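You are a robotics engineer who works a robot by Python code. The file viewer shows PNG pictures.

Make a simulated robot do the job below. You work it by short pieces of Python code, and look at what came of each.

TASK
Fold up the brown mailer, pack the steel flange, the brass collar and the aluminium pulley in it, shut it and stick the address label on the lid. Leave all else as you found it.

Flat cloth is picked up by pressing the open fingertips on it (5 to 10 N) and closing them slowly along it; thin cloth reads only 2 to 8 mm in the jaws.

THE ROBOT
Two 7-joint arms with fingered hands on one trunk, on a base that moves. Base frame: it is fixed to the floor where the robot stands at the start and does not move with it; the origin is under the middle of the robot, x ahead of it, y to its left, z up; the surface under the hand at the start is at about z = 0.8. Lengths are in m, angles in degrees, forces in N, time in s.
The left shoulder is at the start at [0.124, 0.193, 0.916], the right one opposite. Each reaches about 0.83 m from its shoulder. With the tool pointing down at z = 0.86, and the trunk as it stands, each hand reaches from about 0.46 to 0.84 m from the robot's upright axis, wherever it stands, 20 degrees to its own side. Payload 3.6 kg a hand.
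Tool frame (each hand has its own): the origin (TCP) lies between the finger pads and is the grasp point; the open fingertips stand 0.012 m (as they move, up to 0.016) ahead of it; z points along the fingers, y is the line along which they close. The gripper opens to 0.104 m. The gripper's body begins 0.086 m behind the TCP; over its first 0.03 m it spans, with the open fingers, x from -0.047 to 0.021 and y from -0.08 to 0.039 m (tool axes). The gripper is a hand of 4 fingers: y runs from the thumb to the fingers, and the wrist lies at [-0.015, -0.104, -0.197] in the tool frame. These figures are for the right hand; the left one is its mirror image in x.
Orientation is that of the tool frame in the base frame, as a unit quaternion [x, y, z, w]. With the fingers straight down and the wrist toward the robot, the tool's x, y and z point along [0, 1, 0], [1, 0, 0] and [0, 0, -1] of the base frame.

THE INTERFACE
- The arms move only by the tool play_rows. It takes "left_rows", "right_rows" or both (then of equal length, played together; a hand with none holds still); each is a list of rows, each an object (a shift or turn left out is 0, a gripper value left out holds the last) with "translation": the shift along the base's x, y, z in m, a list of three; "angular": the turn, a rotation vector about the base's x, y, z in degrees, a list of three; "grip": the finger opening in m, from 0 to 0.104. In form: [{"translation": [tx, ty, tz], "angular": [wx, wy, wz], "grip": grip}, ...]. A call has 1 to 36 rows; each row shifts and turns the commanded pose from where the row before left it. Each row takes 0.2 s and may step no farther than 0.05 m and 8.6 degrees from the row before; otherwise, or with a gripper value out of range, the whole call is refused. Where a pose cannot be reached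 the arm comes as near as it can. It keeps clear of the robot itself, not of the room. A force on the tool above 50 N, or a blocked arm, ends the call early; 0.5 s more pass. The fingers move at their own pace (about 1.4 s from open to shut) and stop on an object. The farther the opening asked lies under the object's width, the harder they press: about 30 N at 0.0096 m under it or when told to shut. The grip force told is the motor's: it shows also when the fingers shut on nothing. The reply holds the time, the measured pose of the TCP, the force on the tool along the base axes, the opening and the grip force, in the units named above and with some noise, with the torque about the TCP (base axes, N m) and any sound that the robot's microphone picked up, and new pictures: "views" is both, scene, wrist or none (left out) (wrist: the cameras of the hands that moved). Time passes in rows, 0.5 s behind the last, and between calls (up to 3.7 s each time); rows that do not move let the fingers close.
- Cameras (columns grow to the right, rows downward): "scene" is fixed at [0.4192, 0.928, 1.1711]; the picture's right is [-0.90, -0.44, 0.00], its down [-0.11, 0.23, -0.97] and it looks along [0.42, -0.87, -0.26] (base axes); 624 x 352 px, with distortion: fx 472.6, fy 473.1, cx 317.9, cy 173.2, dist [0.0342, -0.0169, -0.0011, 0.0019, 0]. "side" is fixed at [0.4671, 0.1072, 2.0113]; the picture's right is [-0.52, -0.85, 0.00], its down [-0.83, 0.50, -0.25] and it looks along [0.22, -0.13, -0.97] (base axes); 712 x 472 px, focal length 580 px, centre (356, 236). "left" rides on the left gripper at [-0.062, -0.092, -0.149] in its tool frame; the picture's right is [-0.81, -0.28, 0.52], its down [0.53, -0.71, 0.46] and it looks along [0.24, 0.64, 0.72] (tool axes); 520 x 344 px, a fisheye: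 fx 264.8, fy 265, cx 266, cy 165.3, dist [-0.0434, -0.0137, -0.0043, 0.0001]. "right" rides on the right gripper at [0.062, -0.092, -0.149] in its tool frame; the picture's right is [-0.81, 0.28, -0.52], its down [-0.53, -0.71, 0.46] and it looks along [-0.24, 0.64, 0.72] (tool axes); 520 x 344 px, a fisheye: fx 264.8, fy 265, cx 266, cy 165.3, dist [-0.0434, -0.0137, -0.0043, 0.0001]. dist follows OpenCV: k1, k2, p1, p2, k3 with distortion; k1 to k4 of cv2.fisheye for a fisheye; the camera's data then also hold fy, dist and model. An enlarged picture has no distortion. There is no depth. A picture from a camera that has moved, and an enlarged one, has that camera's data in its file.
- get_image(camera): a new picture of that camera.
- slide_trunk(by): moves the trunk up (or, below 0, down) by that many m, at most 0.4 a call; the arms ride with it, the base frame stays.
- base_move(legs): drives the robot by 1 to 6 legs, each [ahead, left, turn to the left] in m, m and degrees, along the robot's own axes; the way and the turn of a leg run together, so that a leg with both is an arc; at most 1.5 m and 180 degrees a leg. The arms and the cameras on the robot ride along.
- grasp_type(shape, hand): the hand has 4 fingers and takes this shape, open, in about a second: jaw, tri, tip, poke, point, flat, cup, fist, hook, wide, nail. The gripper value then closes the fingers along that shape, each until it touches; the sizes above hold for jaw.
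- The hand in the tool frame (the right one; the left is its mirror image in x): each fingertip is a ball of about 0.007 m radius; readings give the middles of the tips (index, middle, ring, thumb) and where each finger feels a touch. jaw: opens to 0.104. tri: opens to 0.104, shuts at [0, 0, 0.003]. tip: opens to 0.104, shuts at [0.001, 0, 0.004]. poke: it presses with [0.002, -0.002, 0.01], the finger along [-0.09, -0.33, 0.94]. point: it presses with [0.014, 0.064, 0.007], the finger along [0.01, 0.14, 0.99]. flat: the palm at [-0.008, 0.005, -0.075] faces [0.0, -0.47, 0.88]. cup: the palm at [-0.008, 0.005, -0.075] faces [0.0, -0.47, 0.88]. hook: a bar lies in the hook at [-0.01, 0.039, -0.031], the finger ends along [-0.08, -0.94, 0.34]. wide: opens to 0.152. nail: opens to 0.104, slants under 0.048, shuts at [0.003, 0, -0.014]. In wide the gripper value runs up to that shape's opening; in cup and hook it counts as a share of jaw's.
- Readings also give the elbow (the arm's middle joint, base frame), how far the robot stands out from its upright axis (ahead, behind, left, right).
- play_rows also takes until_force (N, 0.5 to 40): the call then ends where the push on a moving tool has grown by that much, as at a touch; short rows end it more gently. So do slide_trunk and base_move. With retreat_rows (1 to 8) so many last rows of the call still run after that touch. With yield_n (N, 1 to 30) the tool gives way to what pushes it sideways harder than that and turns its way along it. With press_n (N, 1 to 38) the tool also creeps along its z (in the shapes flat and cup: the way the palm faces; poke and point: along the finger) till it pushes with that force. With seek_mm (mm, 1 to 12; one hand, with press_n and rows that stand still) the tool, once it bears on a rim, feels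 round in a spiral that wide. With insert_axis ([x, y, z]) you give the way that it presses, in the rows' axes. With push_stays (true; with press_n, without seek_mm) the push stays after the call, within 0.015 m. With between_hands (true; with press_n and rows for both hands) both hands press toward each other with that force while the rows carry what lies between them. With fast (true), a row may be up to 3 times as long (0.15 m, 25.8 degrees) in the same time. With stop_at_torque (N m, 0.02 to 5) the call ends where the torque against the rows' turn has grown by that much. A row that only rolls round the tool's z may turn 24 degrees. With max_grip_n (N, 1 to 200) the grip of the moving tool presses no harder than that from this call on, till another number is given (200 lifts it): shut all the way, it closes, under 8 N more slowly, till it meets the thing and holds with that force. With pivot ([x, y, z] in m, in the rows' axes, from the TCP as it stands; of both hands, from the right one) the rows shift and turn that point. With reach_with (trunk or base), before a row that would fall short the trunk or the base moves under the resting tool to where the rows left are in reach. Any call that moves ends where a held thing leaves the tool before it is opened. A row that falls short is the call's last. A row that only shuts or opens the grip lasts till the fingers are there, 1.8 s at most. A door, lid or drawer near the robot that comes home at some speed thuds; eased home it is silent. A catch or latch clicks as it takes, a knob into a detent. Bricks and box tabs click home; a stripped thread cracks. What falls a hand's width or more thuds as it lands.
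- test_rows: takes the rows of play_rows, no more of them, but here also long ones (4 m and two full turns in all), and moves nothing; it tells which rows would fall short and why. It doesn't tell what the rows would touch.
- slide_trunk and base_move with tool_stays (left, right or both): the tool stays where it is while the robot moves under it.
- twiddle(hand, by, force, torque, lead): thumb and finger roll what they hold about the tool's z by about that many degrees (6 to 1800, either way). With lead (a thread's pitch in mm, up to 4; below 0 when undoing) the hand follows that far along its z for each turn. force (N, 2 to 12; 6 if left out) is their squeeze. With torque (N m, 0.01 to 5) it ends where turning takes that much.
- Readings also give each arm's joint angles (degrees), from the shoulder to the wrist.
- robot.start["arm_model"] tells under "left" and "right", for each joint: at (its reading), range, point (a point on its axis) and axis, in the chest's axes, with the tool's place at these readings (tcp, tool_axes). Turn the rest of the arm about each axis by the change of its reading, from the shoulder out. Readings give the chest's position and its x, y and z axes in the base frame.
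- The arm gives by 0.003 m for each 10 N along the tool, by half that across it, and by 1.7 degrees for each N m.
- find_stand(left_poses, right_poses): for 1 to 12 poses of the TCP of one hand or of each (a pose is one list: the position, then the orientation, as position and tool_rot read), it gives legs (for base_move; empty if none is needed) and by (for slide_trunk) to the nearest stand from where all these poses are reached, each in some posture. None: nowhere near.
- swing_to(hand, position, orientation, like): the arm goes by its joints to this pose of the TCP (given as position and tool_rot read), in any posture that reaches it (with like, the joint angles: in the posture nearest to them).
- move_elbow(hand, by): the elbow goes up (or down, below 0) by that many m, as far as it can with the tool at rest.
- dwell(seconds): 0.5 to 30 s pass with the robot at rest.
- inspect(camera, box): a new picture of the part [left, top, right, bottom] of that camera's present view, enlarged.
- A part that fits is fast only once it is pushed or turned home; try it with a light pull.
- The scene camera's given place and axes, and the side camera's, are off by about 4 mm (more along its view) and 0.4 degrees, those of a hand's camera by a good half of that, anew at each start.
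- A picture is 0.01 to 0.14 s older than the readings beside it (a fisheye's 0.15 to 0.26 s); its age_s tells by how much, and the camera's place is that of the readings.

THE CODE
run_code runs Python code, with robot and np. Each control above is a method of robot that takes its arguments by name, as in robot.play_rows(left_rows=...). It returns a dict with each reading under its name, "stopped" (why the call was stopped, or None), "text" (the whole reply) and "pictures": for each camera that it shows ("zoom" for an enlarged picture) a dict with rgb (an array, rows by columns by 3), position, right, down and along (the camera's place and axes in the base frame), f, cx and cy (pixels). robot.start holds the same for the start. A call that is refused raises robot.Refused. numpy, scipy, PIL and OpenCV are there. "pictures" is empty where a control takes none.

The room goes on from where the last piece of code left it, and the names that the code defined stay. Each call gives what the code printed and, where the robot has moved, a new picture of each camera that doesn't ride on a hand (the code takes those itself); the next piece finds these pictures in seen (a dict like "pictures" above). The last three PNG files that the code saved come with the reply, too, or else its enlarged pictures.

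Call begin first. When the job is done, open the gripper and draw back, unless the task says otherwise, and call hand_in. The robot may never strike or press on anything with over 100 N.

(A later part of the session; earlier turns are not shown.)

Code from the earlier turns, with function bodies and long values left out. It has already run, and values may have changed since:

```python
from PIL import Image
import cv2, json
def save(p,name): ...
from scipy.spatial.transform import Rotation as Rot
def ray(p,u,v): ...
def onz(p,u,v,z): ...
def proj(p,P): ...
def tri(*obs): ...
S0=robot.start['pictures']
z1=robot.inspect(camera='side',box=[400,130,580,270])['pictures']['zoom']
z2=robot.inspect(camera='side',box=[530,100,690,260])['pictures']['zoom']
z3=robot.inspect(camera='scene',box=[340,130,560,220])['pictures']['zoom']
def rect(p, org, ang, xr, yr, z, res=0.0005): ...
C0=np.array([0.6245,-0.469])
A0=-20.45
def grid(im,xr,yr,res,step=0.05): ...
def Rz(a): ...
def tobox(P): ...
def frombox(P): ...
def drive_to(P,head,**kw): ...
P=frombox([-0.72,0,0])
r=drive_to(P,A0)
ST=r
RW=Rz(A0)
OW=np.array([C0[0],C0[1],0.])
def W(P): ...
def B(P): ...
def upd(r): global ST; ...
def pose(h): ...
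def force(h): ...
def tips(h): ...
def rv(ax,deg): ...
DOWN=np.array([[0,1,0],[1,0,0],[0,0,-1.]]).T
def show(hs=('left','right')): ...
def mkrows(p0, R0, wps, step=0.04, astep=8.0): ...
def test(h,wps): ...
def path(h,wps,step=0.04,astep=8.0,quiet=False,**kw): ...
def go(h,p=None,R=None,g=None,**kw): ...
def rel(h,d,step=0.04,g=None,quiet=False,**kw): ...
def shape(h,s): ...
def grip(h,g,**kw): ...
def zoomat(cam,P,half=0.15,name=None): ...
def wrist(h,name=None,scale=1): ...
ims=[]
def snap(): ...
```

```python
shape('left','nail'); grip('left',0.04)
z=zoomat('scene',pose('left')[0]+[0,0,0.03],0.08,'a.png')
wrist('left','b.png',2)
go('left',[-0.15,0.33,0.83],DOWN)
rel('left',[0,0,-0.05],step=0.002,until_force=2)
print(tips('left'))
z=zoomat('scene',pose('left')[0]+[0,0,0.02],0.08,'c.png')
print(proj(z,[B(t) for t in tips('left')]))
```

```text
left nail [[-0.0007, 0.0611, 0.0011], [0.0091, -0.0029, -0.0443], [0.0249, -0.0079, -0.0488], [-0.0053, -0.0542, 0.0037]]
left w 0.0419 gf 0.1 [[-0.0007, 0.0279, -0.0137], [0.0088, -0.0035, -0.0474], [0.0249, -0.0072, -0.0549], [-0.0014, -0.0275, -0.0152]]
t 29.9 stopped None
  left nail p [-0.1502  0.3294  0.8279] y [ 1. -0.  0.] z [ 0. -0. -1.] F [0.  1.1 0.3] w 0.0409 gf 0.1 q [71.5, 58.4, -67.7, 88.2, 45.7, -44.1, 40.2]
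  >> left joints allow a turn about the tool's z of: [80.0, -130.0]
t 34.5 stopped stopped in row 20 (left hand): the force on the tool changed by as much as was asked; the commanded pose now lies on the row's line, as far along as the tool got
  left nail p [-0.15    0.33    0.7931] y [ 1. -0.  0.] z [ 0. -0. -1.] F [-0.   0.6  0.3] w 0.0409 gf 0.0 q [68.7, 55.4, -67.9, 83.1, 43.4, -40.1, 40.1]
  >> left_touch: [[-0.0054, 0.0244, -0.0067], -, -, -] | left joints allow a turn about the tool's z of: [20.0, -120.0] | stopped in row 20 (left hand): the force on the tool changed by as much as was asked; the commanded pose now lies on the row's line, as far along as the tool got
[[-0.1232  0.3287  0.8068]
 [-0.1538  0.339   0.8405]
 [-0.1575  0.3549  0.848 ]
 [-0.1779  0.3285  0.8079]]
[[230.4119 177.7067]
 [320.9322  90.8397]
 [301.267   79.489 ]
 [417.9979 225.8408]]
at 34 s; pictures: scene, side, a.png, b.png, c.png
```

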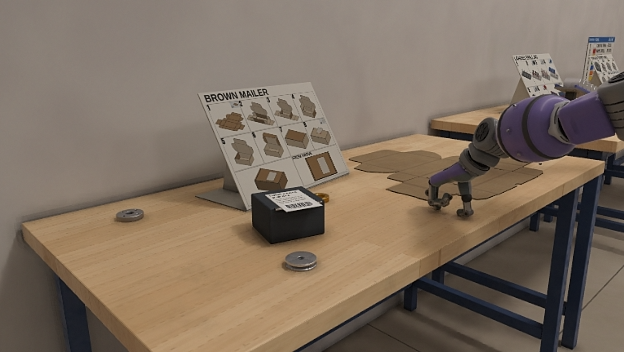

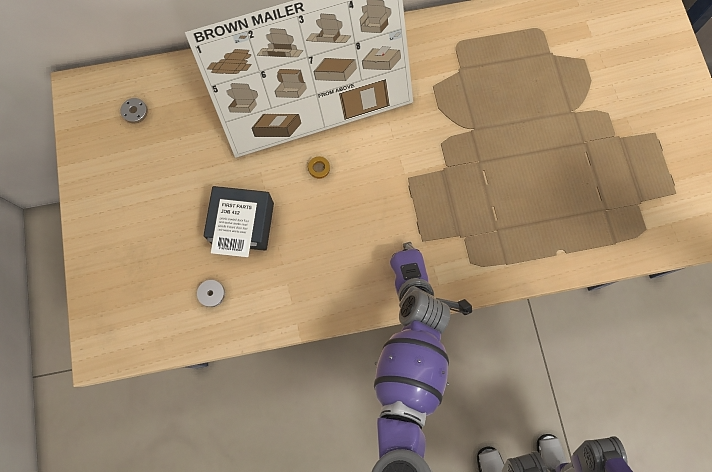

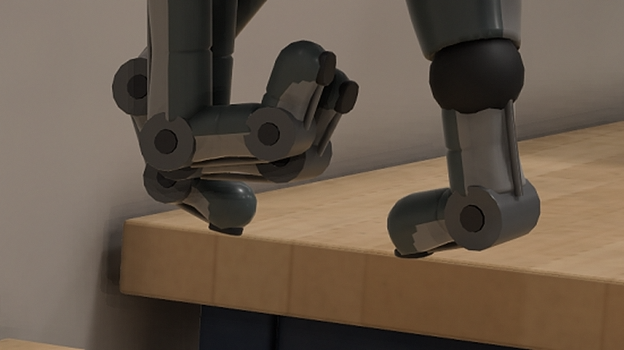

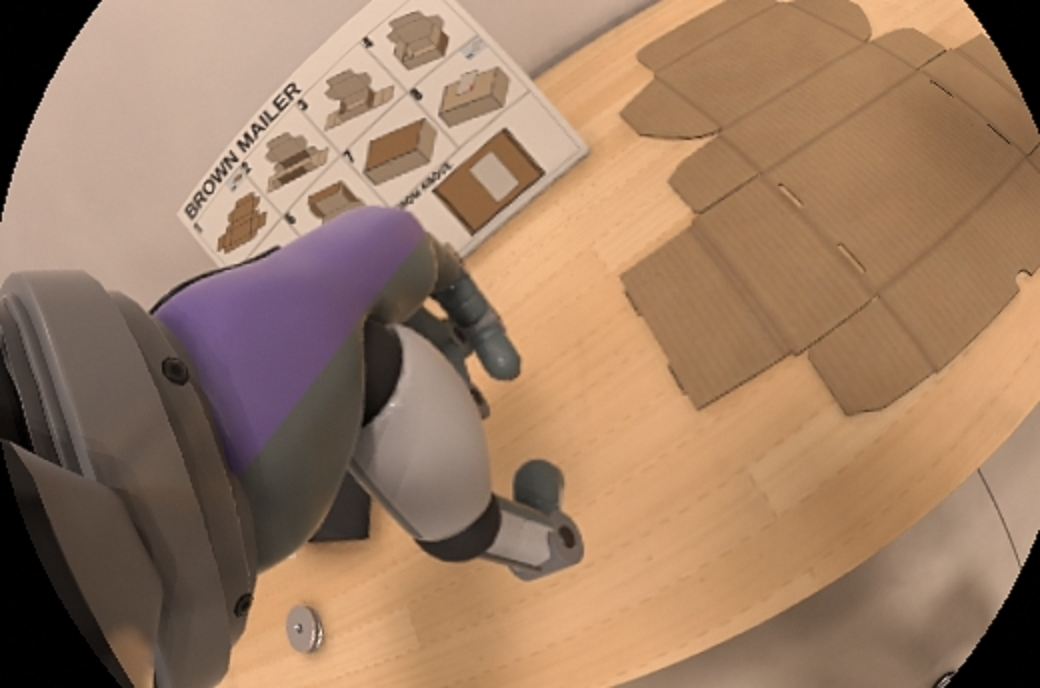

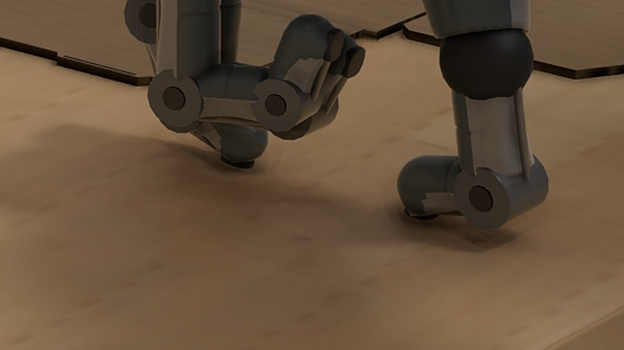

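```python
rel('left',[0,0,0.2],quiet=True)
shape('left','poke')
r=upd(drive_to(B([-0.62,0,0]),A0)); print(W(list(ST['robot x, y, heading'][:2])+[0]),ST['robot x, y, heading'],ST['stopped'])
upd(robot.slide_trunk(by=-0.08)); show(); print(ST['chest position'])
def YAW(a): return rv('z',a)@DOWN
print(test('left',[([0.03,0.07,0.95],YAW(-70)),([0.03,0.07,0.81],None)]))
print(test('left',[([0.03,0.07,0.95],YAW(-90)),([0.03,0.07,0.81],None)]))
print(test('right',[([-0.2,-0.1,0.95],YAW(0)),([-0.25,-0.05,0.8],None)]))
```

```text
left poke [[-0.0023, 0.0056, 0.0055], [0.0089, -0.0032, -0.0421], [0.0246, -0.0069, -0.0515], [-0.0085, -0.0001, -0.0386]]
[-0.6175  0.0024  0.    ] [0.0468, -0.251, -20.7] None
t 41.0 stopped None
  left poke p [-0.0517  0.3214  0.9153] y [ 1.   -0.02  0.01] z [ 0.01 -0.   -1.  ] F [ 0.  -0.1  0.4] w 0.0 gf 0.0 q [72.1, 58.9, -30.6, 104.6, 52.9, -76.6, 28.4]
  right jaw p [-0.2086 -0.2325  1.2409] y [ 1.   -0.    0.01] z [ 0.01  0.   -1.  ] F [0.4 0.3 0.3] w 0.1037 gf 0.0 q [145.0, 57.0, -54.7, 112.3, -87.0, 115.3, -126.1]
[0.0987, -0.2723, 1.1475]
every row is in reach
left fingertips at the last pose, as now bent (base frame): [[0.676, -0.415, 0.805], [0.687, -0.41, 0.856], [0.703, -0.408, 0.864], [0.672, -0.411, 0.849]]
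every row is in reach
left fingertips at the last pose, as now bent (base frame): [[0.675, -0.414, 0.805], [0.687, -0.414, 0.856], [0.703, -0.417, 0.864], [0.673, -0.409, 0.849]]
every row is in reach
right fingertips at the last pose, as now bent (base frame): [[0.429, -0.444, 0.796], [0.424, -0.46, 0.795], [0.418, -0.476, 0.799], [0.317, -0.409, 0.798]]
at 41 s; pictures: scene, side
```

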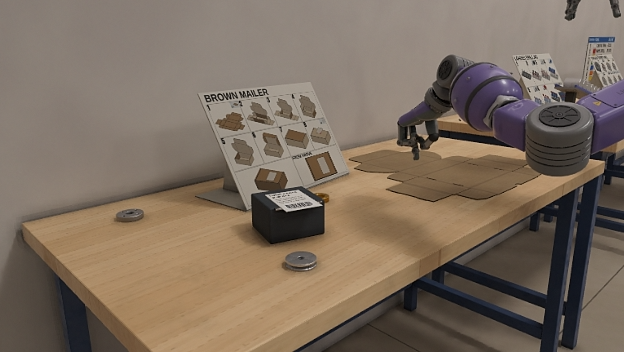

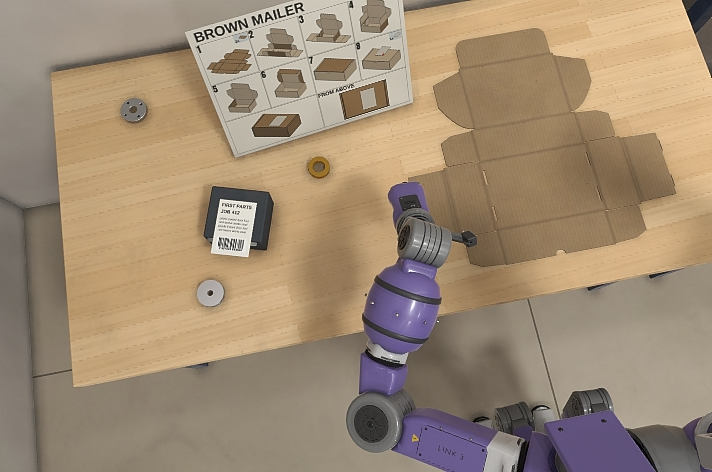

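```python
shape('left','point')
def tipgo(h,P,R,i=0,**kw):
    t=np.array(ST[h+'_fingertips'][i]); return go(h,np.array(P)-R@t,R,**kw)
def mark(z,Ps,col=(255,0,0),r=3):
    im=np.ascontiguousarray(z['rgb'].copy())
    for uv in proj(z,[B(p) for p in Ps]): cv2.circle(im,(int(round(uv[0])),int(round(uv[1]))),r,col,-1)
    return im
cal=[];rowsim=[]
Rc=rv('z',-20)@rv('y',-30)@DOWN
for P in [[0.0,0.2,0.86],[-0.12,0.0,0.86],[0.1,-0.12,0.86],[0.1,0.05,0.98]]:
    tipgo('left',P,Rc,quiet=True); upd(robot.dwell(seconds=0.5)); t=tips('left')[0]; print(t,ST['stopped'])
    a=zoomat('scene',t,0.1); b=zoomat('side',t,0.1); cal.append((t,a,b))
def crop(z,t,s=3,hw=60):
    uv=proj(z,B(t))[0]; M=np.array([[s,0,hw*s-uv[0]*s],[0,s,hw*s-uv[1]*s]])
    im=cv2.warpAffine(z['rgb'],M,(2*hw*s,2*hw*s),flags=cv2.INTER_CUBIC); cv2.drawMarker(im,(hw*s,hw*s),(255,0,0),0,12,1); return im
Image.fromarray(np.vstack([np.hstack([crop(c[1],c[0]) for c in cal]),np.hstack([crop(c[2],c[0]) for c in cal])])).save('a.png')
print([(c[1]['f'],c[2]['f']) for c in cal])
```

```text
left point [[-0.0145, 0.0616, 0.0013], [0.0095, -0.007, -0.0551], [0.0241, -0.0112, -0.0555], [-0.0181, 0.034, -0.0277]]
[0.0005 0.2031 0.8554] None
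[-0.1219  0.001   0.8632] None
[ 0.1007 -0.1219  0.8586] None
[0.0996 0.0513 0.9778] None
[(3952.2, 4305.2), (4054.6, 4215.2), (4744.5, 4419.2), (4358.4, 4012.7)]
at 51 s; pictures: scene, side, a.png
```

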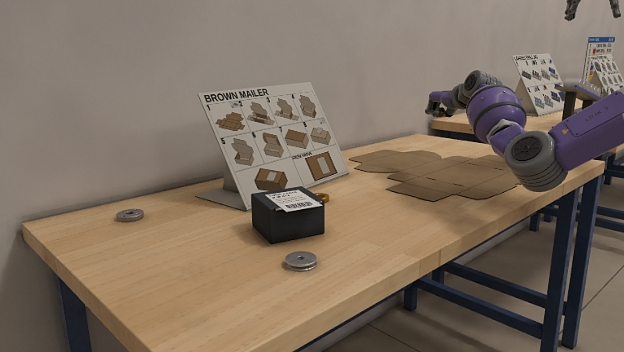

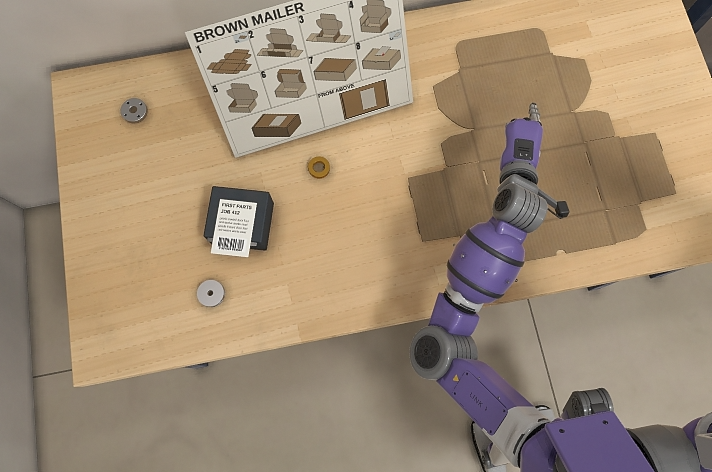

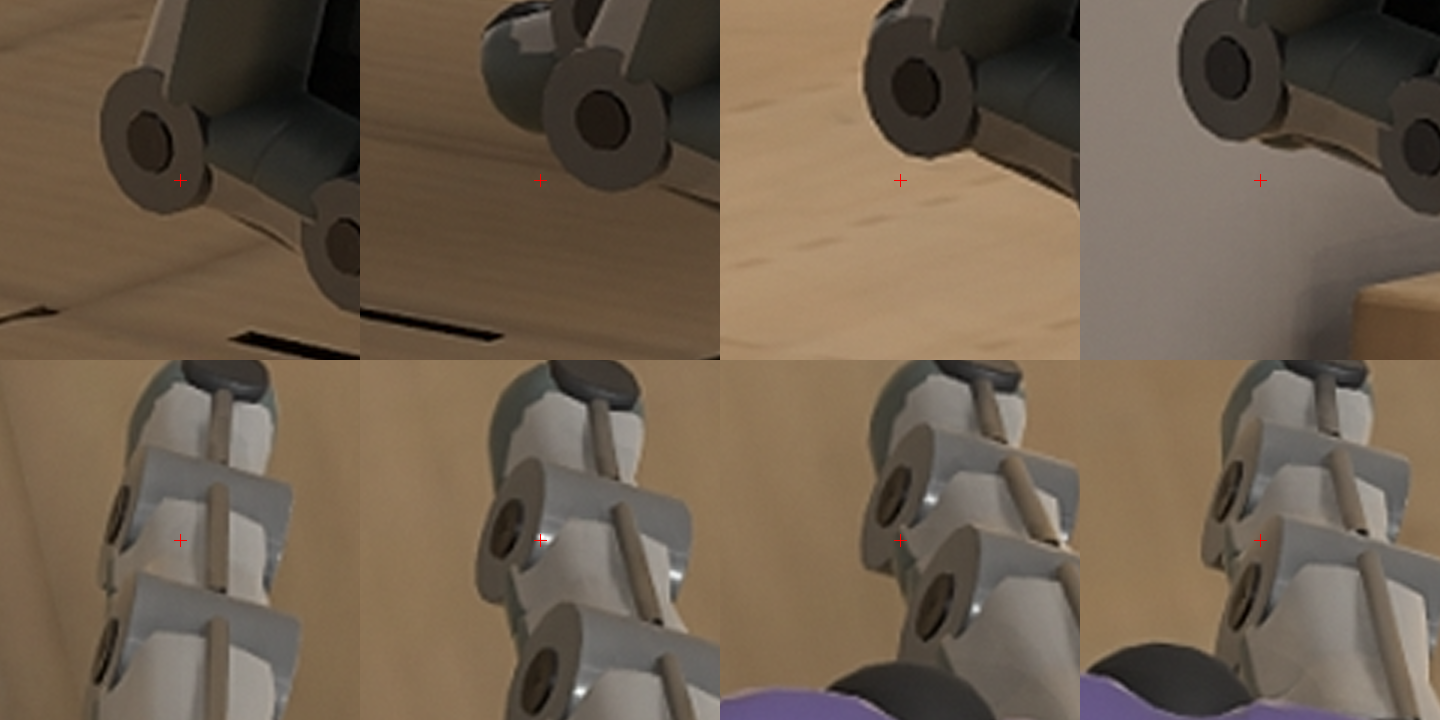

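```python
print(W(ST['left_elbow']))
go('left',[0.0,0.1,0.95],YAW(-45),quiet=True)
shape('left','poke'); upd(robot.dwell(seconds=1)); print(ST['left_fingertips'])
cal2=[]
for P in [[0.0,0.22,0.84],[-0.14,0.02,0.84],[0.1,-0.1,0.84],[0.08,0.07,0.98]]:
    tipgo('left',P,YAW(-45),quiet=True); upd(robot.dwell(seconds=0.5)); t=tips('left')[0]; print(t,ST['stopped'],W(ST['left_elbow']))
    a=zoomat('scene',t,0.1); cal2.append((t,a))
def crop(z,t,off=(0,0),s=3,hw=60):
    uv=proj(z,B(t))[0]+off; M=np.array([[s,0,hw*s-uv[0]*s],[0,s,hw*s-uv[1]*s]])
    im=cv2.warpAffine(z['rgb'],M,(2*hw*s,2*hw*s),flags=cv2.INTER_CUBIC); cv2.drawMarker(im,(hw*s,hw*s),(255,0,0),0,12,1); return im
Image.fromarray(np.vstack([np.hstack([crop(c[1],c[0],(0,-30)) for c in cal2]),np.hstack([crop(c[2],c[0],(8,-39)) for c in cal])])).save('a.png')
```

```text
[-0.3251  0.3203  0.9502]
left poke [[-0.0013, 0.0039, 0.004], [0.0096, -0.004, -0.045], [0.0253, -0.007, -0.0534], [-0.0112, 0.0008, -0.0387]]
[[-0.0025, 0.0004, 0.0031], [0.01, -0.0036, -0.0466], [0.0255, -0.0066, -0.0547], [-0.0064, -0.0027, -0.0413]]
[0.0014 0.219  0.8388] None [-0.3375  0.3807  0.9898]
[-0.1432  0.0235  0.8387] None [-0.348   0.3406  0.9407]
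[ 0.0805 -0.0934  0.8409] None [-0.2504  0.0989  1.0782]
[0.0772 0.0703 0.9816] None [-0.2384  0.2668  1.1017]
at 64 s; pictures: scene, side, a.png
```

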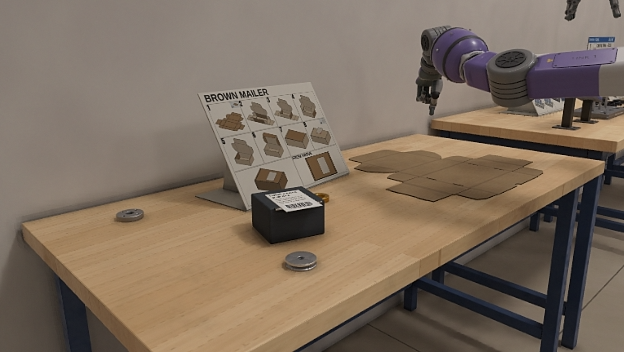

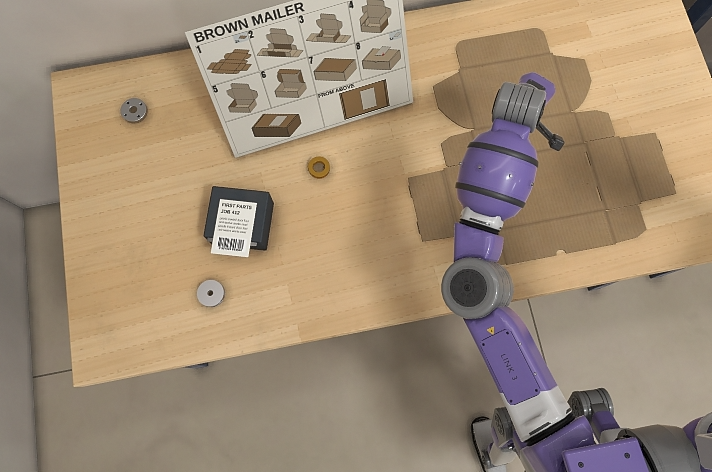

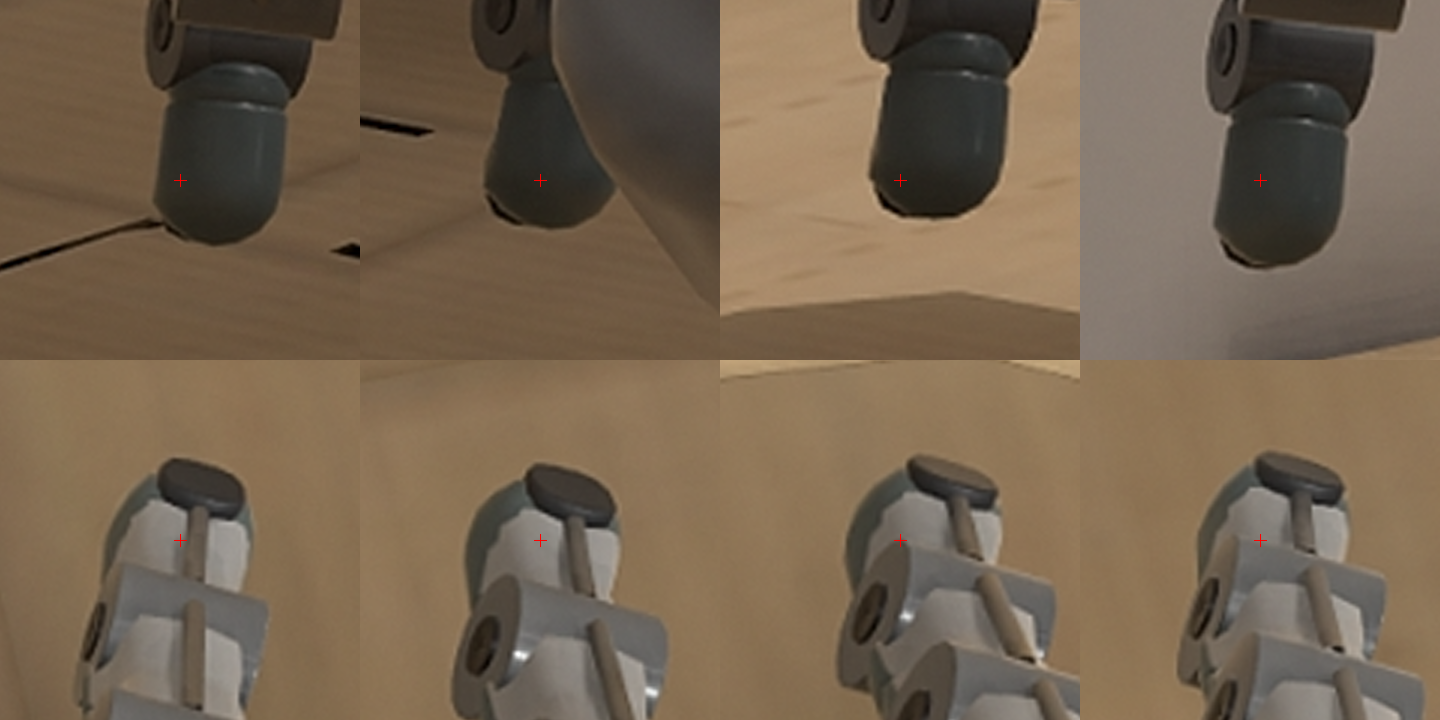

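```python
from scipy.optimize import least_squares
def corr(p,x):
    q=dict(p); R=Rot.from_rotvec(x[3:]).as_matrix()
    q['position']=np.array(p['position'])+x[:3]
    for k in ['right','down','along']: q[k]=R@np.array(p[k])
    return q
obs_sc=[(c[1],c[0],proj(c[1],B(c[0]))[0]+o) for c,o in zip(cal2,[(12.3,-29.3),(3.7,-35.3),(12.3,-39.3),(6,-22)])]
obs_si=[(c[2],c[0],proj(c[2],B(c[0]))[0]+o) for c,o in zip(cal,[(8,-37),(9,-35),(15.7,-39),(12.7,-40)])]
pairs=[((z1,128,375),(z3,267,249)),((z1,80,161),(z3,132,214)),((z2,606,276),(z3,548,138))]
def res(x):
    r=[]
    for ob,xx in ((obs_sc,x[:6]),(obs_si,x[6:])):
        for z,t,uv in ob: r+=list((proj(corr(z,xx),B(t))[0]-uv)/z['f']*1.3/0.001)
        r+=list(xx[:3]/0.005)+list(xx[3:]/np.radians(0.4))
    for a,b in pairs:
        P=onz(corr(a[0],x[6:]),a[1],a[2],0.802)
        r+=list((proj(corr(b[0],x[:6]),P)[0]-np.array(b[1:]))/b[0]['f']*1.3/0.0015)
    return np.array(r)
sol=least_squares(res,np.zeros(12)); print(sol.x,res(sol.x).round(1))
CX={'scene':sol.x[:6],'side':sol.x[6:]}
def zoomat(cam,P,half=0.15,name=None):
    p=corr(S0[cam],CX[cam]); c=proj(p,B(P))[0]; d=(B(P)-p['position'])@p['along']; hw=half/d*p['f']; H,Wd=p['rgb'].shape[:2]; hh=hw*H/Wd
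    c[0]=np.clip(c[0],hw,Wd-hw); c[1]=np.clip(c[1],hh,H-hh)
    z=corr(robot.inspect(camera=cam,box=[int(c[0]-hw),int(c[1]-hh),int(c[0]+hw),int(c[1]+hh)])['pictures']['zoom'],CX[cam])
    if name: save(z,name)
    return z
for n,(p,u,v) in dict(FL=(z1,381,339),BL=(z1,320,107),FR=(z2,401,324),BR=(z2,340,124),LF=(z1,128,375),LB=(z1,80,161),RF=(z2,606,276),RB=(z2,545,97)).items():
    print(n,W(onz(corr(p,CX['side']),u,v,0.803)))
s=corr(S0['side'],CX['side'])
for n,(u,v) in dict(edgeL=(74,386),edgeM=(500,305),edgeR=(650,275)).items(): print(n,W(onz(s,u,v,0.8)))
```

```text
[-0.0019  0.011  -0.001   0.0061 -0.005   0.0003 -0.001   0.0006 -0.0049  0.0037  0.0061  0.0026] [-0.3 -0.2  1.  -0.  -0.6  1.1  0.6 -2.  -0.4  2.2 -0.2  0.9 -0.7  0.  -0.3 -0.4  0.1  0.1 -0.3 -0.2 -0.3  0.4 -0.2  0.1 -1.   0.5  0.9  0.4 -0.2  1.2 -0.8
  0.8 -0.2 -0. ]
FL [-0.0916  0.1278  0.803 ]
BL [0.0688 0.1285 0.803 ]
FR [-0.0903 -0.1158  0.803 ]
BR [ 0.0704 -0.1164  0.803 ]
LF [-0.0848  0.2909  0.803 ]
LB [0.0613 0.2911 0.803 ]
RF [-0.0828 -0.2755  0.803 ]
RB [ 0.0628 -0.2757  0.803 ]
edgeL [-0.2474  1.0432  0.8   ]
edgeM [-0.2478  0.1608  0.8   ]
edgeR [-0.2448 -0.1656  0.8   ]
at 64 s; pictures: none, as the robot has not moved
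```

```python
BOX=dict(x=-0.0107,y=0.006,a=0.3,F=0,Bk=0,eFL=0,eFR=0,eBL=0,eBR=0,sL=0,sR=0,tL=0,tR=0,iL=0,iR=0,lid=0,tuck=0,dL=0,dR=0)
def T(R=np.eye(3),p=(0,0,0)):
    M=np.eye(4); M[:3,:3]=R; M[:3,3]=p; return M
def hinge(M,pos,d,ang):
    # child frame: x outward along d (angle in deg in parent's plane), folded up by ang
    return M@T(p=(pos[0],pos[1],0))@T(rv('z',d))@T(rv('y',-ang))
def frames(b):
    f={}; f['floor']=T(rv('z',b['a']),(b['x'],b['y'],0.8014))
    f['F']=hinge(f['floor'],(-0.079,0),180,b['F']); f['Bk']=hinge(f['floor'],(0.079,0),0,b['Bk'])
    f['eFR']=hinge(f['F'],(0,0.1205),90,b['eFR']); f['eFL']=hinge(f['F'],(0,-0.1205),-90,b['eFL'])
    f['eBL']=hinge(f['Bk'],(0,0.1205),90,b['eBL']); f['eBR']=hinge(f['Bk'],(0,-0.1205),-90,b['eBR'])
    for s,sg in (('L',1),('R',-1)):
        f['s'+s]=hinge(f['floor'],(0,sg*0.1225),sg*90,b['s'+s]); f['t'+s]=hinge(f['s'+s],(0.080,0),0,b['t'+s]); f['i'+s]=hinge(f['t'+s],(0.006,0),0,b['i'+s])
    f['lid']=hinge(f['Bk'],(0.078,0),0,b['lid']); f['tuck']=hinge(f['lid'],(0.155,0),0,b['tuck'])
    f['dL']=hinge(f['lid'],(0,0.1125),90,b['dL']); f['dR']=hinge(f['lid'],(0,-0.1125),-90,b['dR'])
    return f
def rc(l,w,w2=None): w2=w2 or w; return [(0,-w),(l,-w2),(l,w2),(0,w)]
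ear=[(0,0.003),(0.072,0.003),(0.0745,0.006),(0.0745,0.061),(0.05,0.073),(0,0.0755)]
dust=[(0,0.003),(0.012,0.005),(0.028,0.014),(0.046,0.032),(0.069,0.068),(0.069,0.124),(0,0.148)]
neg=lambda P:[(a,-b) for a,b in P]
POLY=dict(floor=[(-0.079,-0.1225),(0.079,-0.1225),(0.079,0.1225),(-0.079,0.1225)],F=rc(0.078,0.1205),Bk=rc(0.078,0.1205),eFR=neg(ear),eFL=ear,eBL=neg(ear),eBR=ear,
 sL=rc(0.08,0.0805),sR=rc(0.08,0.0805),tL=rc(0.006,0.076),tR=rc(0.006,0.076),iL=rc(0.0765,0.076,0.0735),iR=rc(0.0765,0.076,0.0735),lid=rc(0.155,0.1125),
 tuck=[(0,-0.108),(0.055,-0.108),(0.067,-0.103),(0.072,-0.09),(0.072,0.09),(0.067,0.103),(0.055,0.108),(0,0.108)],dL=neg(dust),dR=dust)
def pt(b,k,u,v,w=0): return (frames(b)[k]@np.array([u,v,w,1]))[:3]
def overlay(z,b=None,keys=None,s=1):
    b=b or BOX; f=frames(b); im=np.ascontiguousarray(cv2.resize(z['rgb'],None,fx=s,fy=s,interpolation=cv2.INTER_CUBIC))
    for k in keys or POLY:
        P=np.array([(f[k]@np.array([u,v,0,1]))[:3] for u,v in POLY[k]]); P=np.vstack([P,P[:1]])
        P=np.vstack([np.linspace(P[i],P[i+1],6) for i in range(len(P)-1)])
        uv=(proj(z,[B(p) for p in P])+0.5)*s-0.5
        cv2.polylines(im,[np.round(uv*8).astype(np.int32)],False,(0,255,255),1,cv2.LINE_AA,3)
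    return im
def touch(h,d=(0,0,-1),dist=0.03,f=2,step=0.0015,quiet=True):
    r=rel(h,np.array(d,float)/np.linalg.norm(d)*dist,step=step,until_force=f,quiet=quiet); return r
for P in [[-0.19,0.05,0.822],[-0.04,0.05,0.822]]:
    tipgo('left',np.array(P)+[0,0,0.02],YAW(-60),quiet=True); tipgo('left',P,YAW(-60),quiet=True); touch('left',f=2.5); upd(robot.dwell(seconds=1)); print(tips('left')[0],force('left'),ST.get('left_touch')); rel('left',[0,0,0.03],quiet=True)
go('left',[-0.2,0.35,1.0],YAW(-30),quiet=True)
Image.fromarray(overlay(zoomat('side',[0.08,0,0.8],0.42),s=2)).save('a.png')
```

```text
[-0.1885  0.0481  0.8074] [ 0.3383 -0.6209  1.3   ] [[-0.0055, 0.0033, 0.0102], None, None, None]
[-0.0416  0.0533  0.8107] [0.0238 0.2223 0.2   ] None
at 80 s; pictures: scene, side, a.png
```

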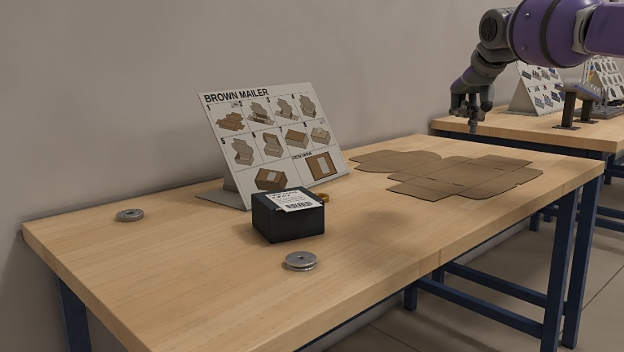

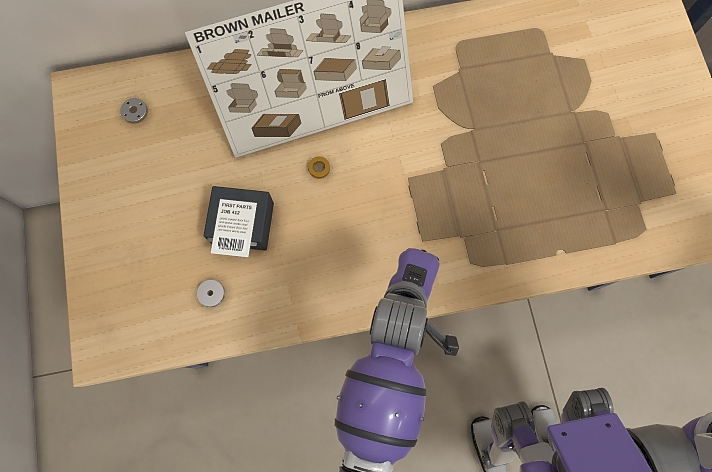

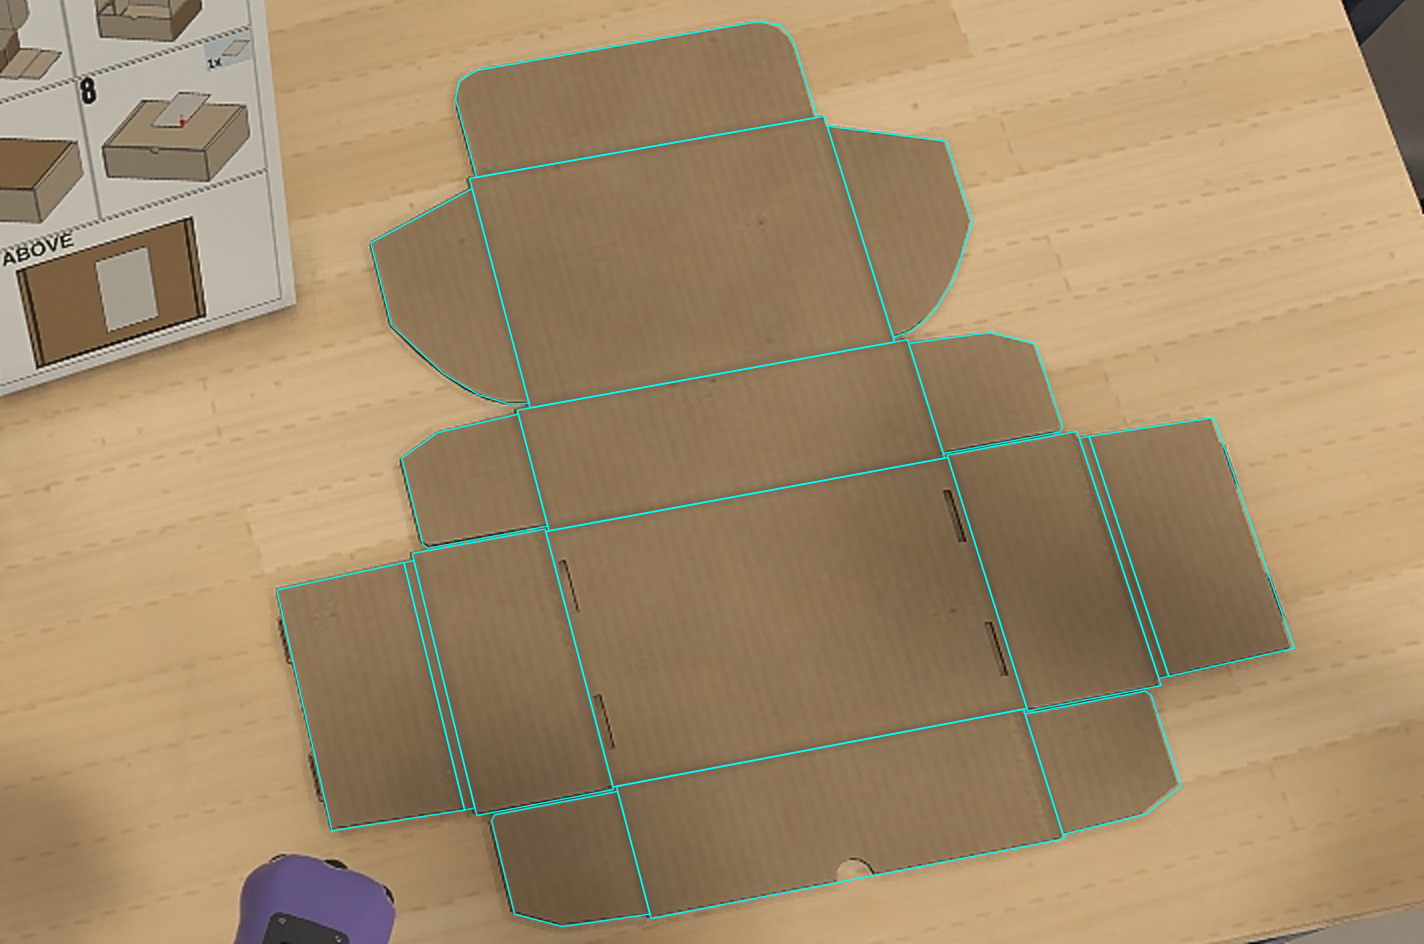

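```python
shape('left','jaw'); grip('left',0.07)
path('left',[([0.03,0.06,0.92],YAW(-80)),([0.03,0.06,0.825],None)])
touch('left',f=2.5)
def hold(h,n=8,rows=6,**kw):
    upd(robot.play_rows(**{h+'_rows':[{}]*rows},press_n=n,push_stays=True,**kw)); show(h)
hold('left',10); print(tips('left'))
shape('right','flat')
print(test('right',[([-0.32,-0.1,0.95],YAW(0)),([-0.285,-0.05,0.80],None)]))
go('right',[-0.32,-0.1,0.95],YAW(0)); upd(robot.dwell(seconds=1)); print(ST['right_fingertips'],W(ST['right_elbow']))
```

```text
left jaw [[-0.0051, 0.0571, 0.0027], [0.0111, 0.0512, 0.0045], [0.0267, 0.0503, 0.0021], [-0.0002, -0.0573, 0.0023]]
left w 0.0706 gf 0.1 [[-0.0056, 0.0431, 0.0032], [0.0102, 0.0432, 0.0041], [0.0283, 0.0427, -0.0006], [0.0004, -0.0431, 0.0032]]
t 85.4 stopped None
  left jaw p [0.0293 0.0616 0.8248] y [ 0.17 -0.99 -0.  ] z [-0.  0. -1.] F [1.5 0.5 0.1] w 0.0706 gf 0.1 q [98.1, 13.8, -55.0, 41.1, 86.9, -73.8, -64.4]
  >> left joints allow a turn about the tool's z of: [10.0, -160.0]
t 89.3 stopped None
  left jaw p [0.0297 0.0602 0.8143] y [ 0.17 -0.99  0.  ] z [ 0. -0. -1.] F [-0.2 -0.1  7.7] w 0.0696 gf 0.2 q [97.3, 12.9, -54.4, 39.1, 86.8, -72.7, -66.5]
  >> left_mean force: [-0.35, -0.41, 7.96] | left_still pressing with: 10 | left_touch: [-, [0.0093, 0.0408, 0.0121], -, [-0.0042, -0.0483, 0.011]] | right_mean force: [-0.03, -0.08, 0.08] | left joints allow a turn about the tool's z of: [0.0, -150.0]
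[[0.0303 0.0176 0.8102]
 [0.0471 0.0208 0.8104]
 [0.0648 0.023  0.8141]
 [0.0229 0.1027 0.8109]]
right flat [[0.011, 0.0907, -0.0183], [-0.0096, 0.1042, -0.0171], [-0.0317, 0.0939, -0.0197], [0.0471, 0.052, -0.0445]]
right hand would fall short: row 1, 2 (row 1: joint 4 at its end (1 is at the shoulder); short by 0.178 m and 0.0 degrees; another posture of the arm reaches the last pose; with reach_with the robot looks for a place from which the rows are in reach)
right fingertips at the last pose, as now bent (base frame): [[0.431, -0.438, 0.817], [0.436, -0.462, 0.816], [0.419, -0.479, 0.819], [0.407, -0.391, 0.844]]
t 92.5 stopped None
  right flat p [-0.2608 -0.17    1.103 ] y [ 1.   -0.    0.01] z [ 0.01  0.   -1.  ] F [ 0.3  0.2 -0.7] w 0.0 gf 0.0 q [140.2, 62.6, -65.4, 144.0, -87.3, 101.6, -100.0]
  >> left_still pressing with: 10 | left_touch: [-, [0.0093, 0.0428, 0.0124], -, [-0.0035, -0.0486, 0.0111]] | right hand out of reach, approached as far as the arm can: row 5 (row 5: joint 4 at its end (1 is at the shoulder); short by 0.025 m and 0.0 degrees) | right joints allow a turn about the tool's z of: [290.0, -50.0]
[[0.0123, 0.0957, -0.0253], [-0.0105, 0.1062, -0.0193], [-0.0329, 0.097, -0.0238], [0.0403, 0.0569, -0.047]] [-0.3907 -0.4587  1.204 ]
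at 94 s; pictures: scene, side
```

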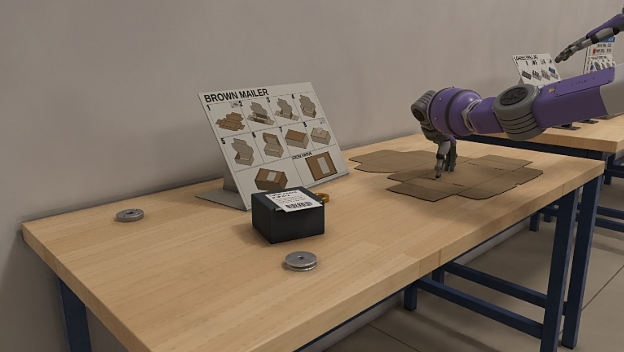

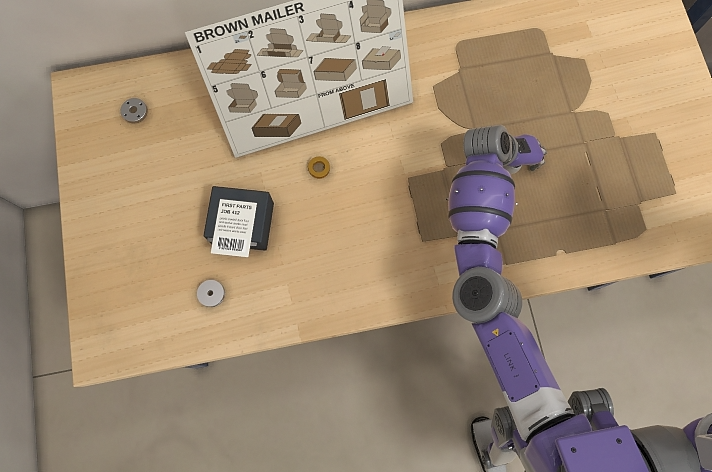

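```python
shape('right','poke'); upd(robot.dwell(seconds=1.5))
def ORI(yaw,pitch=0,roll=0): return rv('z',yaw)@rv('y',-pitch)@rv('x',roll)@DOWN
def ok(h,wps):
    t=test(h,wps).split('\n')[0]; print(t); return t.startswith('every')
Rr=ORI(35,15)
if ok('right',[([-0.2,-0.09,0.95],Rr),([-0.19,-0.05,0.81],None)]):
    go('right',[-0.2,-0.09,0.95],Rr)
    tipgo('right',[-0.185,-0.045,0.825],Rr); upd(robot.dwell(seconds=0.5))
    t=tips('right')[0]; rel('right',[-0.185-t[0],-0.045-t[1],0.818-t[2]],quiet=True)
    touch('right',f=1.5,step=0.001,dist=0.02); show('right'); print(tips('right')[0])
wrist('right','a.png',2); zoomat('scene',[-0.16,-0.04,0.83],0.12,'b.png')
```

```text
right poke [[0.0008, 0.0057, 0.0042], [-0.0094, -0.0045, -0.0411], [-0.025, -0.008, -0.0497], [0.0112, 0.0004, -0.0384]]
right hand would fall short: row 1, 2 (row 1: joint 4 at its end (1 is at the shoulder); short by 0.179 m and 37.0 degrees; another posture of the arm reaches the last pose; with reach_with the robot looks for a place from which the rows are in reach)
at 96 s; pictures: scene, side, a.png, b.png
```

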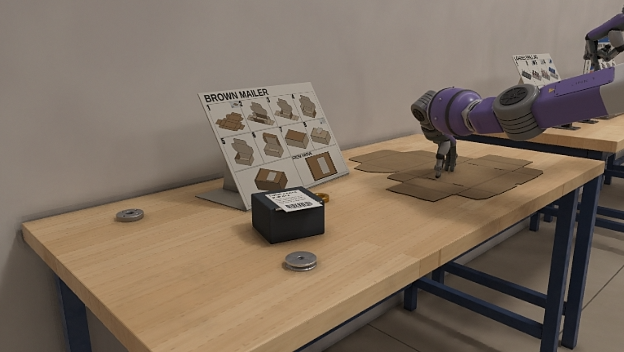

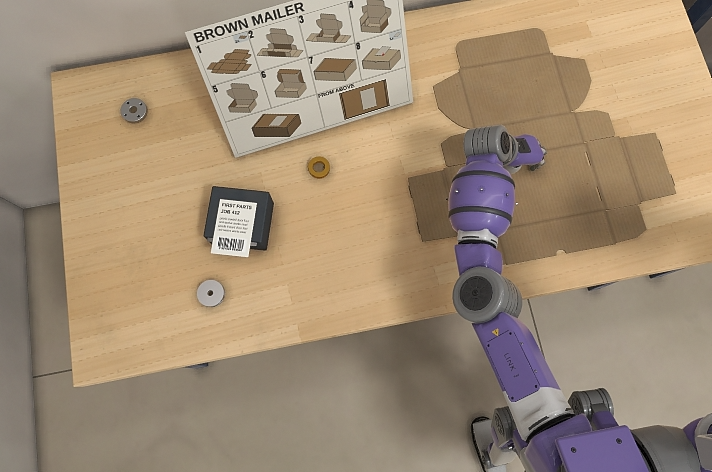

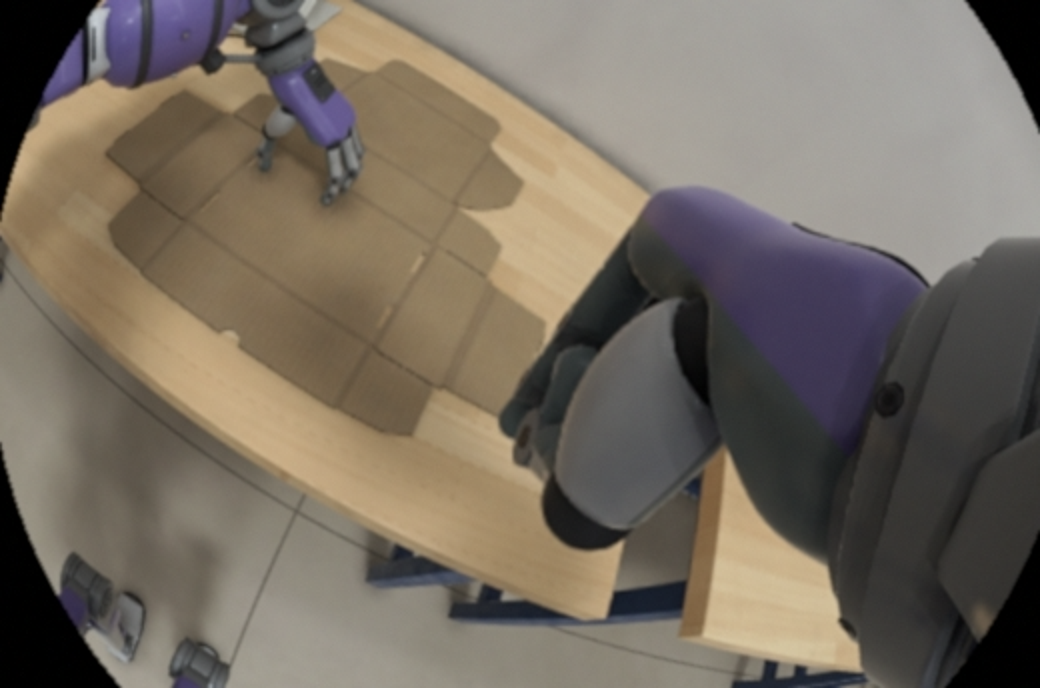

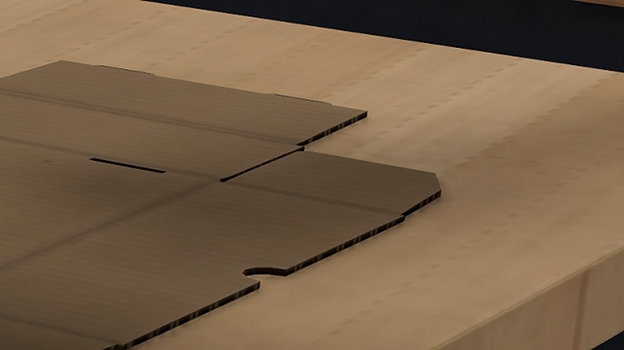

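```python
AM=robot.start['arm_model']
def chest():
    return W(ST['chest position']), RW.T@np.array(ST['chest axes']).T
def fk(h,q,ch=None):
    m=AM[h]; c,Rc=ch or chest(); R=Rc.copy(); p=c.copy(); pts=[];axs=[]
    for i in range(7):
        a=np.array(m['axis'][i]); o=np.array(m['point'][i]); a=a/np.linalg.norm(a)
        pts.append(R@o+p); axs.append(R@a)
        Ri=Rot.from_rotvec(a*np.radians(q[i]-m['at'][i])).as_matrix()
        p=p+R@(o-Ri@o); R=R@Ri
    return R@np.array(m['tcp'])+p, R@np.array(m['tool_axes']).T, np.array(pts), np.array(axs)
for h in ('left','right'):
    p,R,pts,_=fk(h,ST[h+'_joint angles']); print(h,p,pose(h)[0],pts[1],pts[3],pts[5],np.linalg.norm(pts[5]-pts[1]))
def ik(h,p,R,q0=None,ch=None,wq=1e-4):
    q0=np.array(ST[h+'_joint angles'] if q0 is None else q0,float); rg=np.array(AM[h]['range'],float); ch=ch or chest()
    def f(q):
        pp,RR,pts,_=fk(h,q,ch)
        return np.r_[(pp-p)*10,Rot.from_matrix(RR@R.T).as_rotvec()*2,(q-q0)*wq]
    s=least_squares(f,np.clip(q0,rg[:,0]+2.1,rg[:,1]-2.1),bounds=(rg[:,0]+2,rg[:,1]-2),max_nfev=60)
    r=f(s.x); return s.x,np.linalg.norm(r[:3])/10,np.degrees(np.linalg.norm(r[3:6])/2)
ok('right',[([-0.08,-0.25,1.08],ORI(20)),([-0.1,-0.2,0.9],ORI(35)),([-0.19,-0.06,0.86],Rr),([-0.19,-0.05,0.81],None)])
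print(ik('right',np.array([-0.19,-0.05,0.81]),Rr))
```

```text
left [0.0304 0.0603 0.8152] [0.0316 0.0606 0.8154] [-0.5438  0.1944  1.137 ] [-0.2527  0.2403  1.0305] [0.027  0.1678 1.0114] 0.5850184102395288
right [-0.2614 -0.169   1.103 ] [-0.2609 -0.17    1.103 ] [-0.5455 -0.1908  1.137 ] [-0.3936 -0.4562  1.2052] [-0.3666 -0.184   1.2999] 0.24198326555757313
every row is in reach
(array([  54.8469,   47.4644,  -54.6322,  133.1236, -162.    ,   57.8442, -141.8039]), np.float64(1.4301035904509249e-05), np.float64(0.009997364841909539))
at 96 s; pictures: scene, side
```

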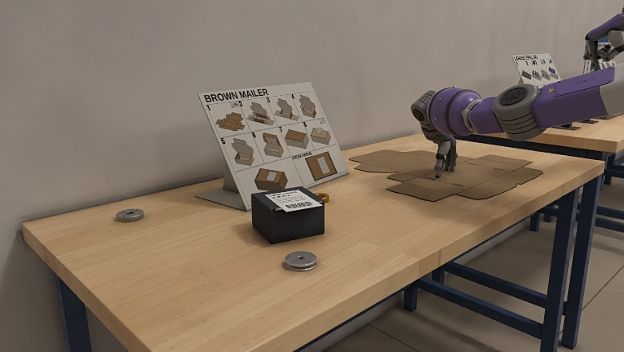

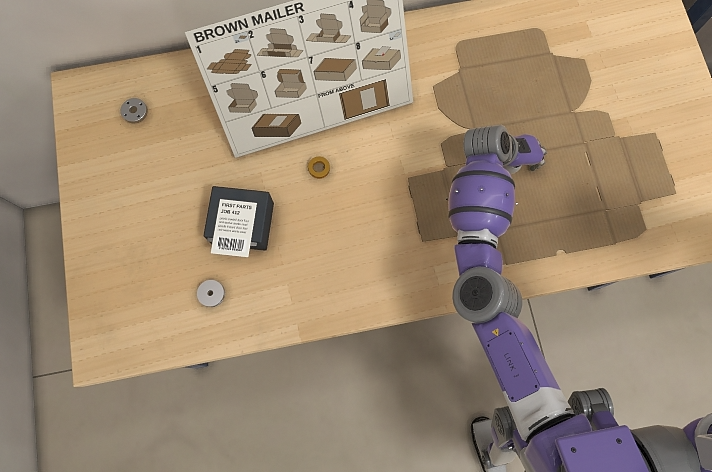

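```python
go('right',[-0.12,-0.3,1.05],ORI(10))
q,e1,e2=ik('right',np.array([-0.12,-0.3,1.02]),ORI(20),q0=[95,60,-55,100,70,-75,20]); print(q,e1,e2)
def swing(h,p,R,like=None):
    kw={} if like is None else dict(like=[float(a) for a in like])
    r=upd(robot.swing_to(hand=h,position=B(p).tolist(),orientation=Rot.from_matrix(RW@R).as_quat().tolist(),**kw)); show(h); return r
try: swing('right',[-0.12,-0.3,1.02],ORI(20),q)
except robot.Refused as e: print(e)
```

```text
t 97.5 stopped None
  right poke p [-0.1211 -0.3011  1.0495] y [ 0.98  0.18 -0.01] z [-0.01 -0.   -1.  ] F [ 0.3  0.1 -0.1] w 0.0002 gf 0.1 q [122.2, 76.0, -70.8, 115.0, -98.2, 76.9, -150.7]
  >> left_still pressing with: 10 | left_touch: [[-0.0102, 0.0458, 0.0116], [0.009, 0.043, 0.0118], -, [-0.0037, -0.0481, 0.0107]] | right joints allow a turn about the tool's z of: [280.0, -10.0]
[ 97.5374  75.2434 -48.1216 114.1005  82.3542 -74.7709  16.5151] 7.036910821731908e-07 0.0001954849209054429
t 102.1 stopped None
  right poke p [-0.1201 -0.2996  1.0197] y [ 0.94  0.34 -0.  ] z [-0.  0. -1.] F [-0.8  0.4  0.7] w 0.0002 gf 0.1 q [95.5, 74.9, -46.0, 113.9, 82.0, -75.3, 16.4]
  >> left_still pressing with: 10 | left_touch: [[-0.0102, 0.0409, 0.0107], [0.0089, 0.0415, 0.0107], -, [-0.0042, -0.0429, 0.0112]]
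at 102 s; pictures: scene, side
```

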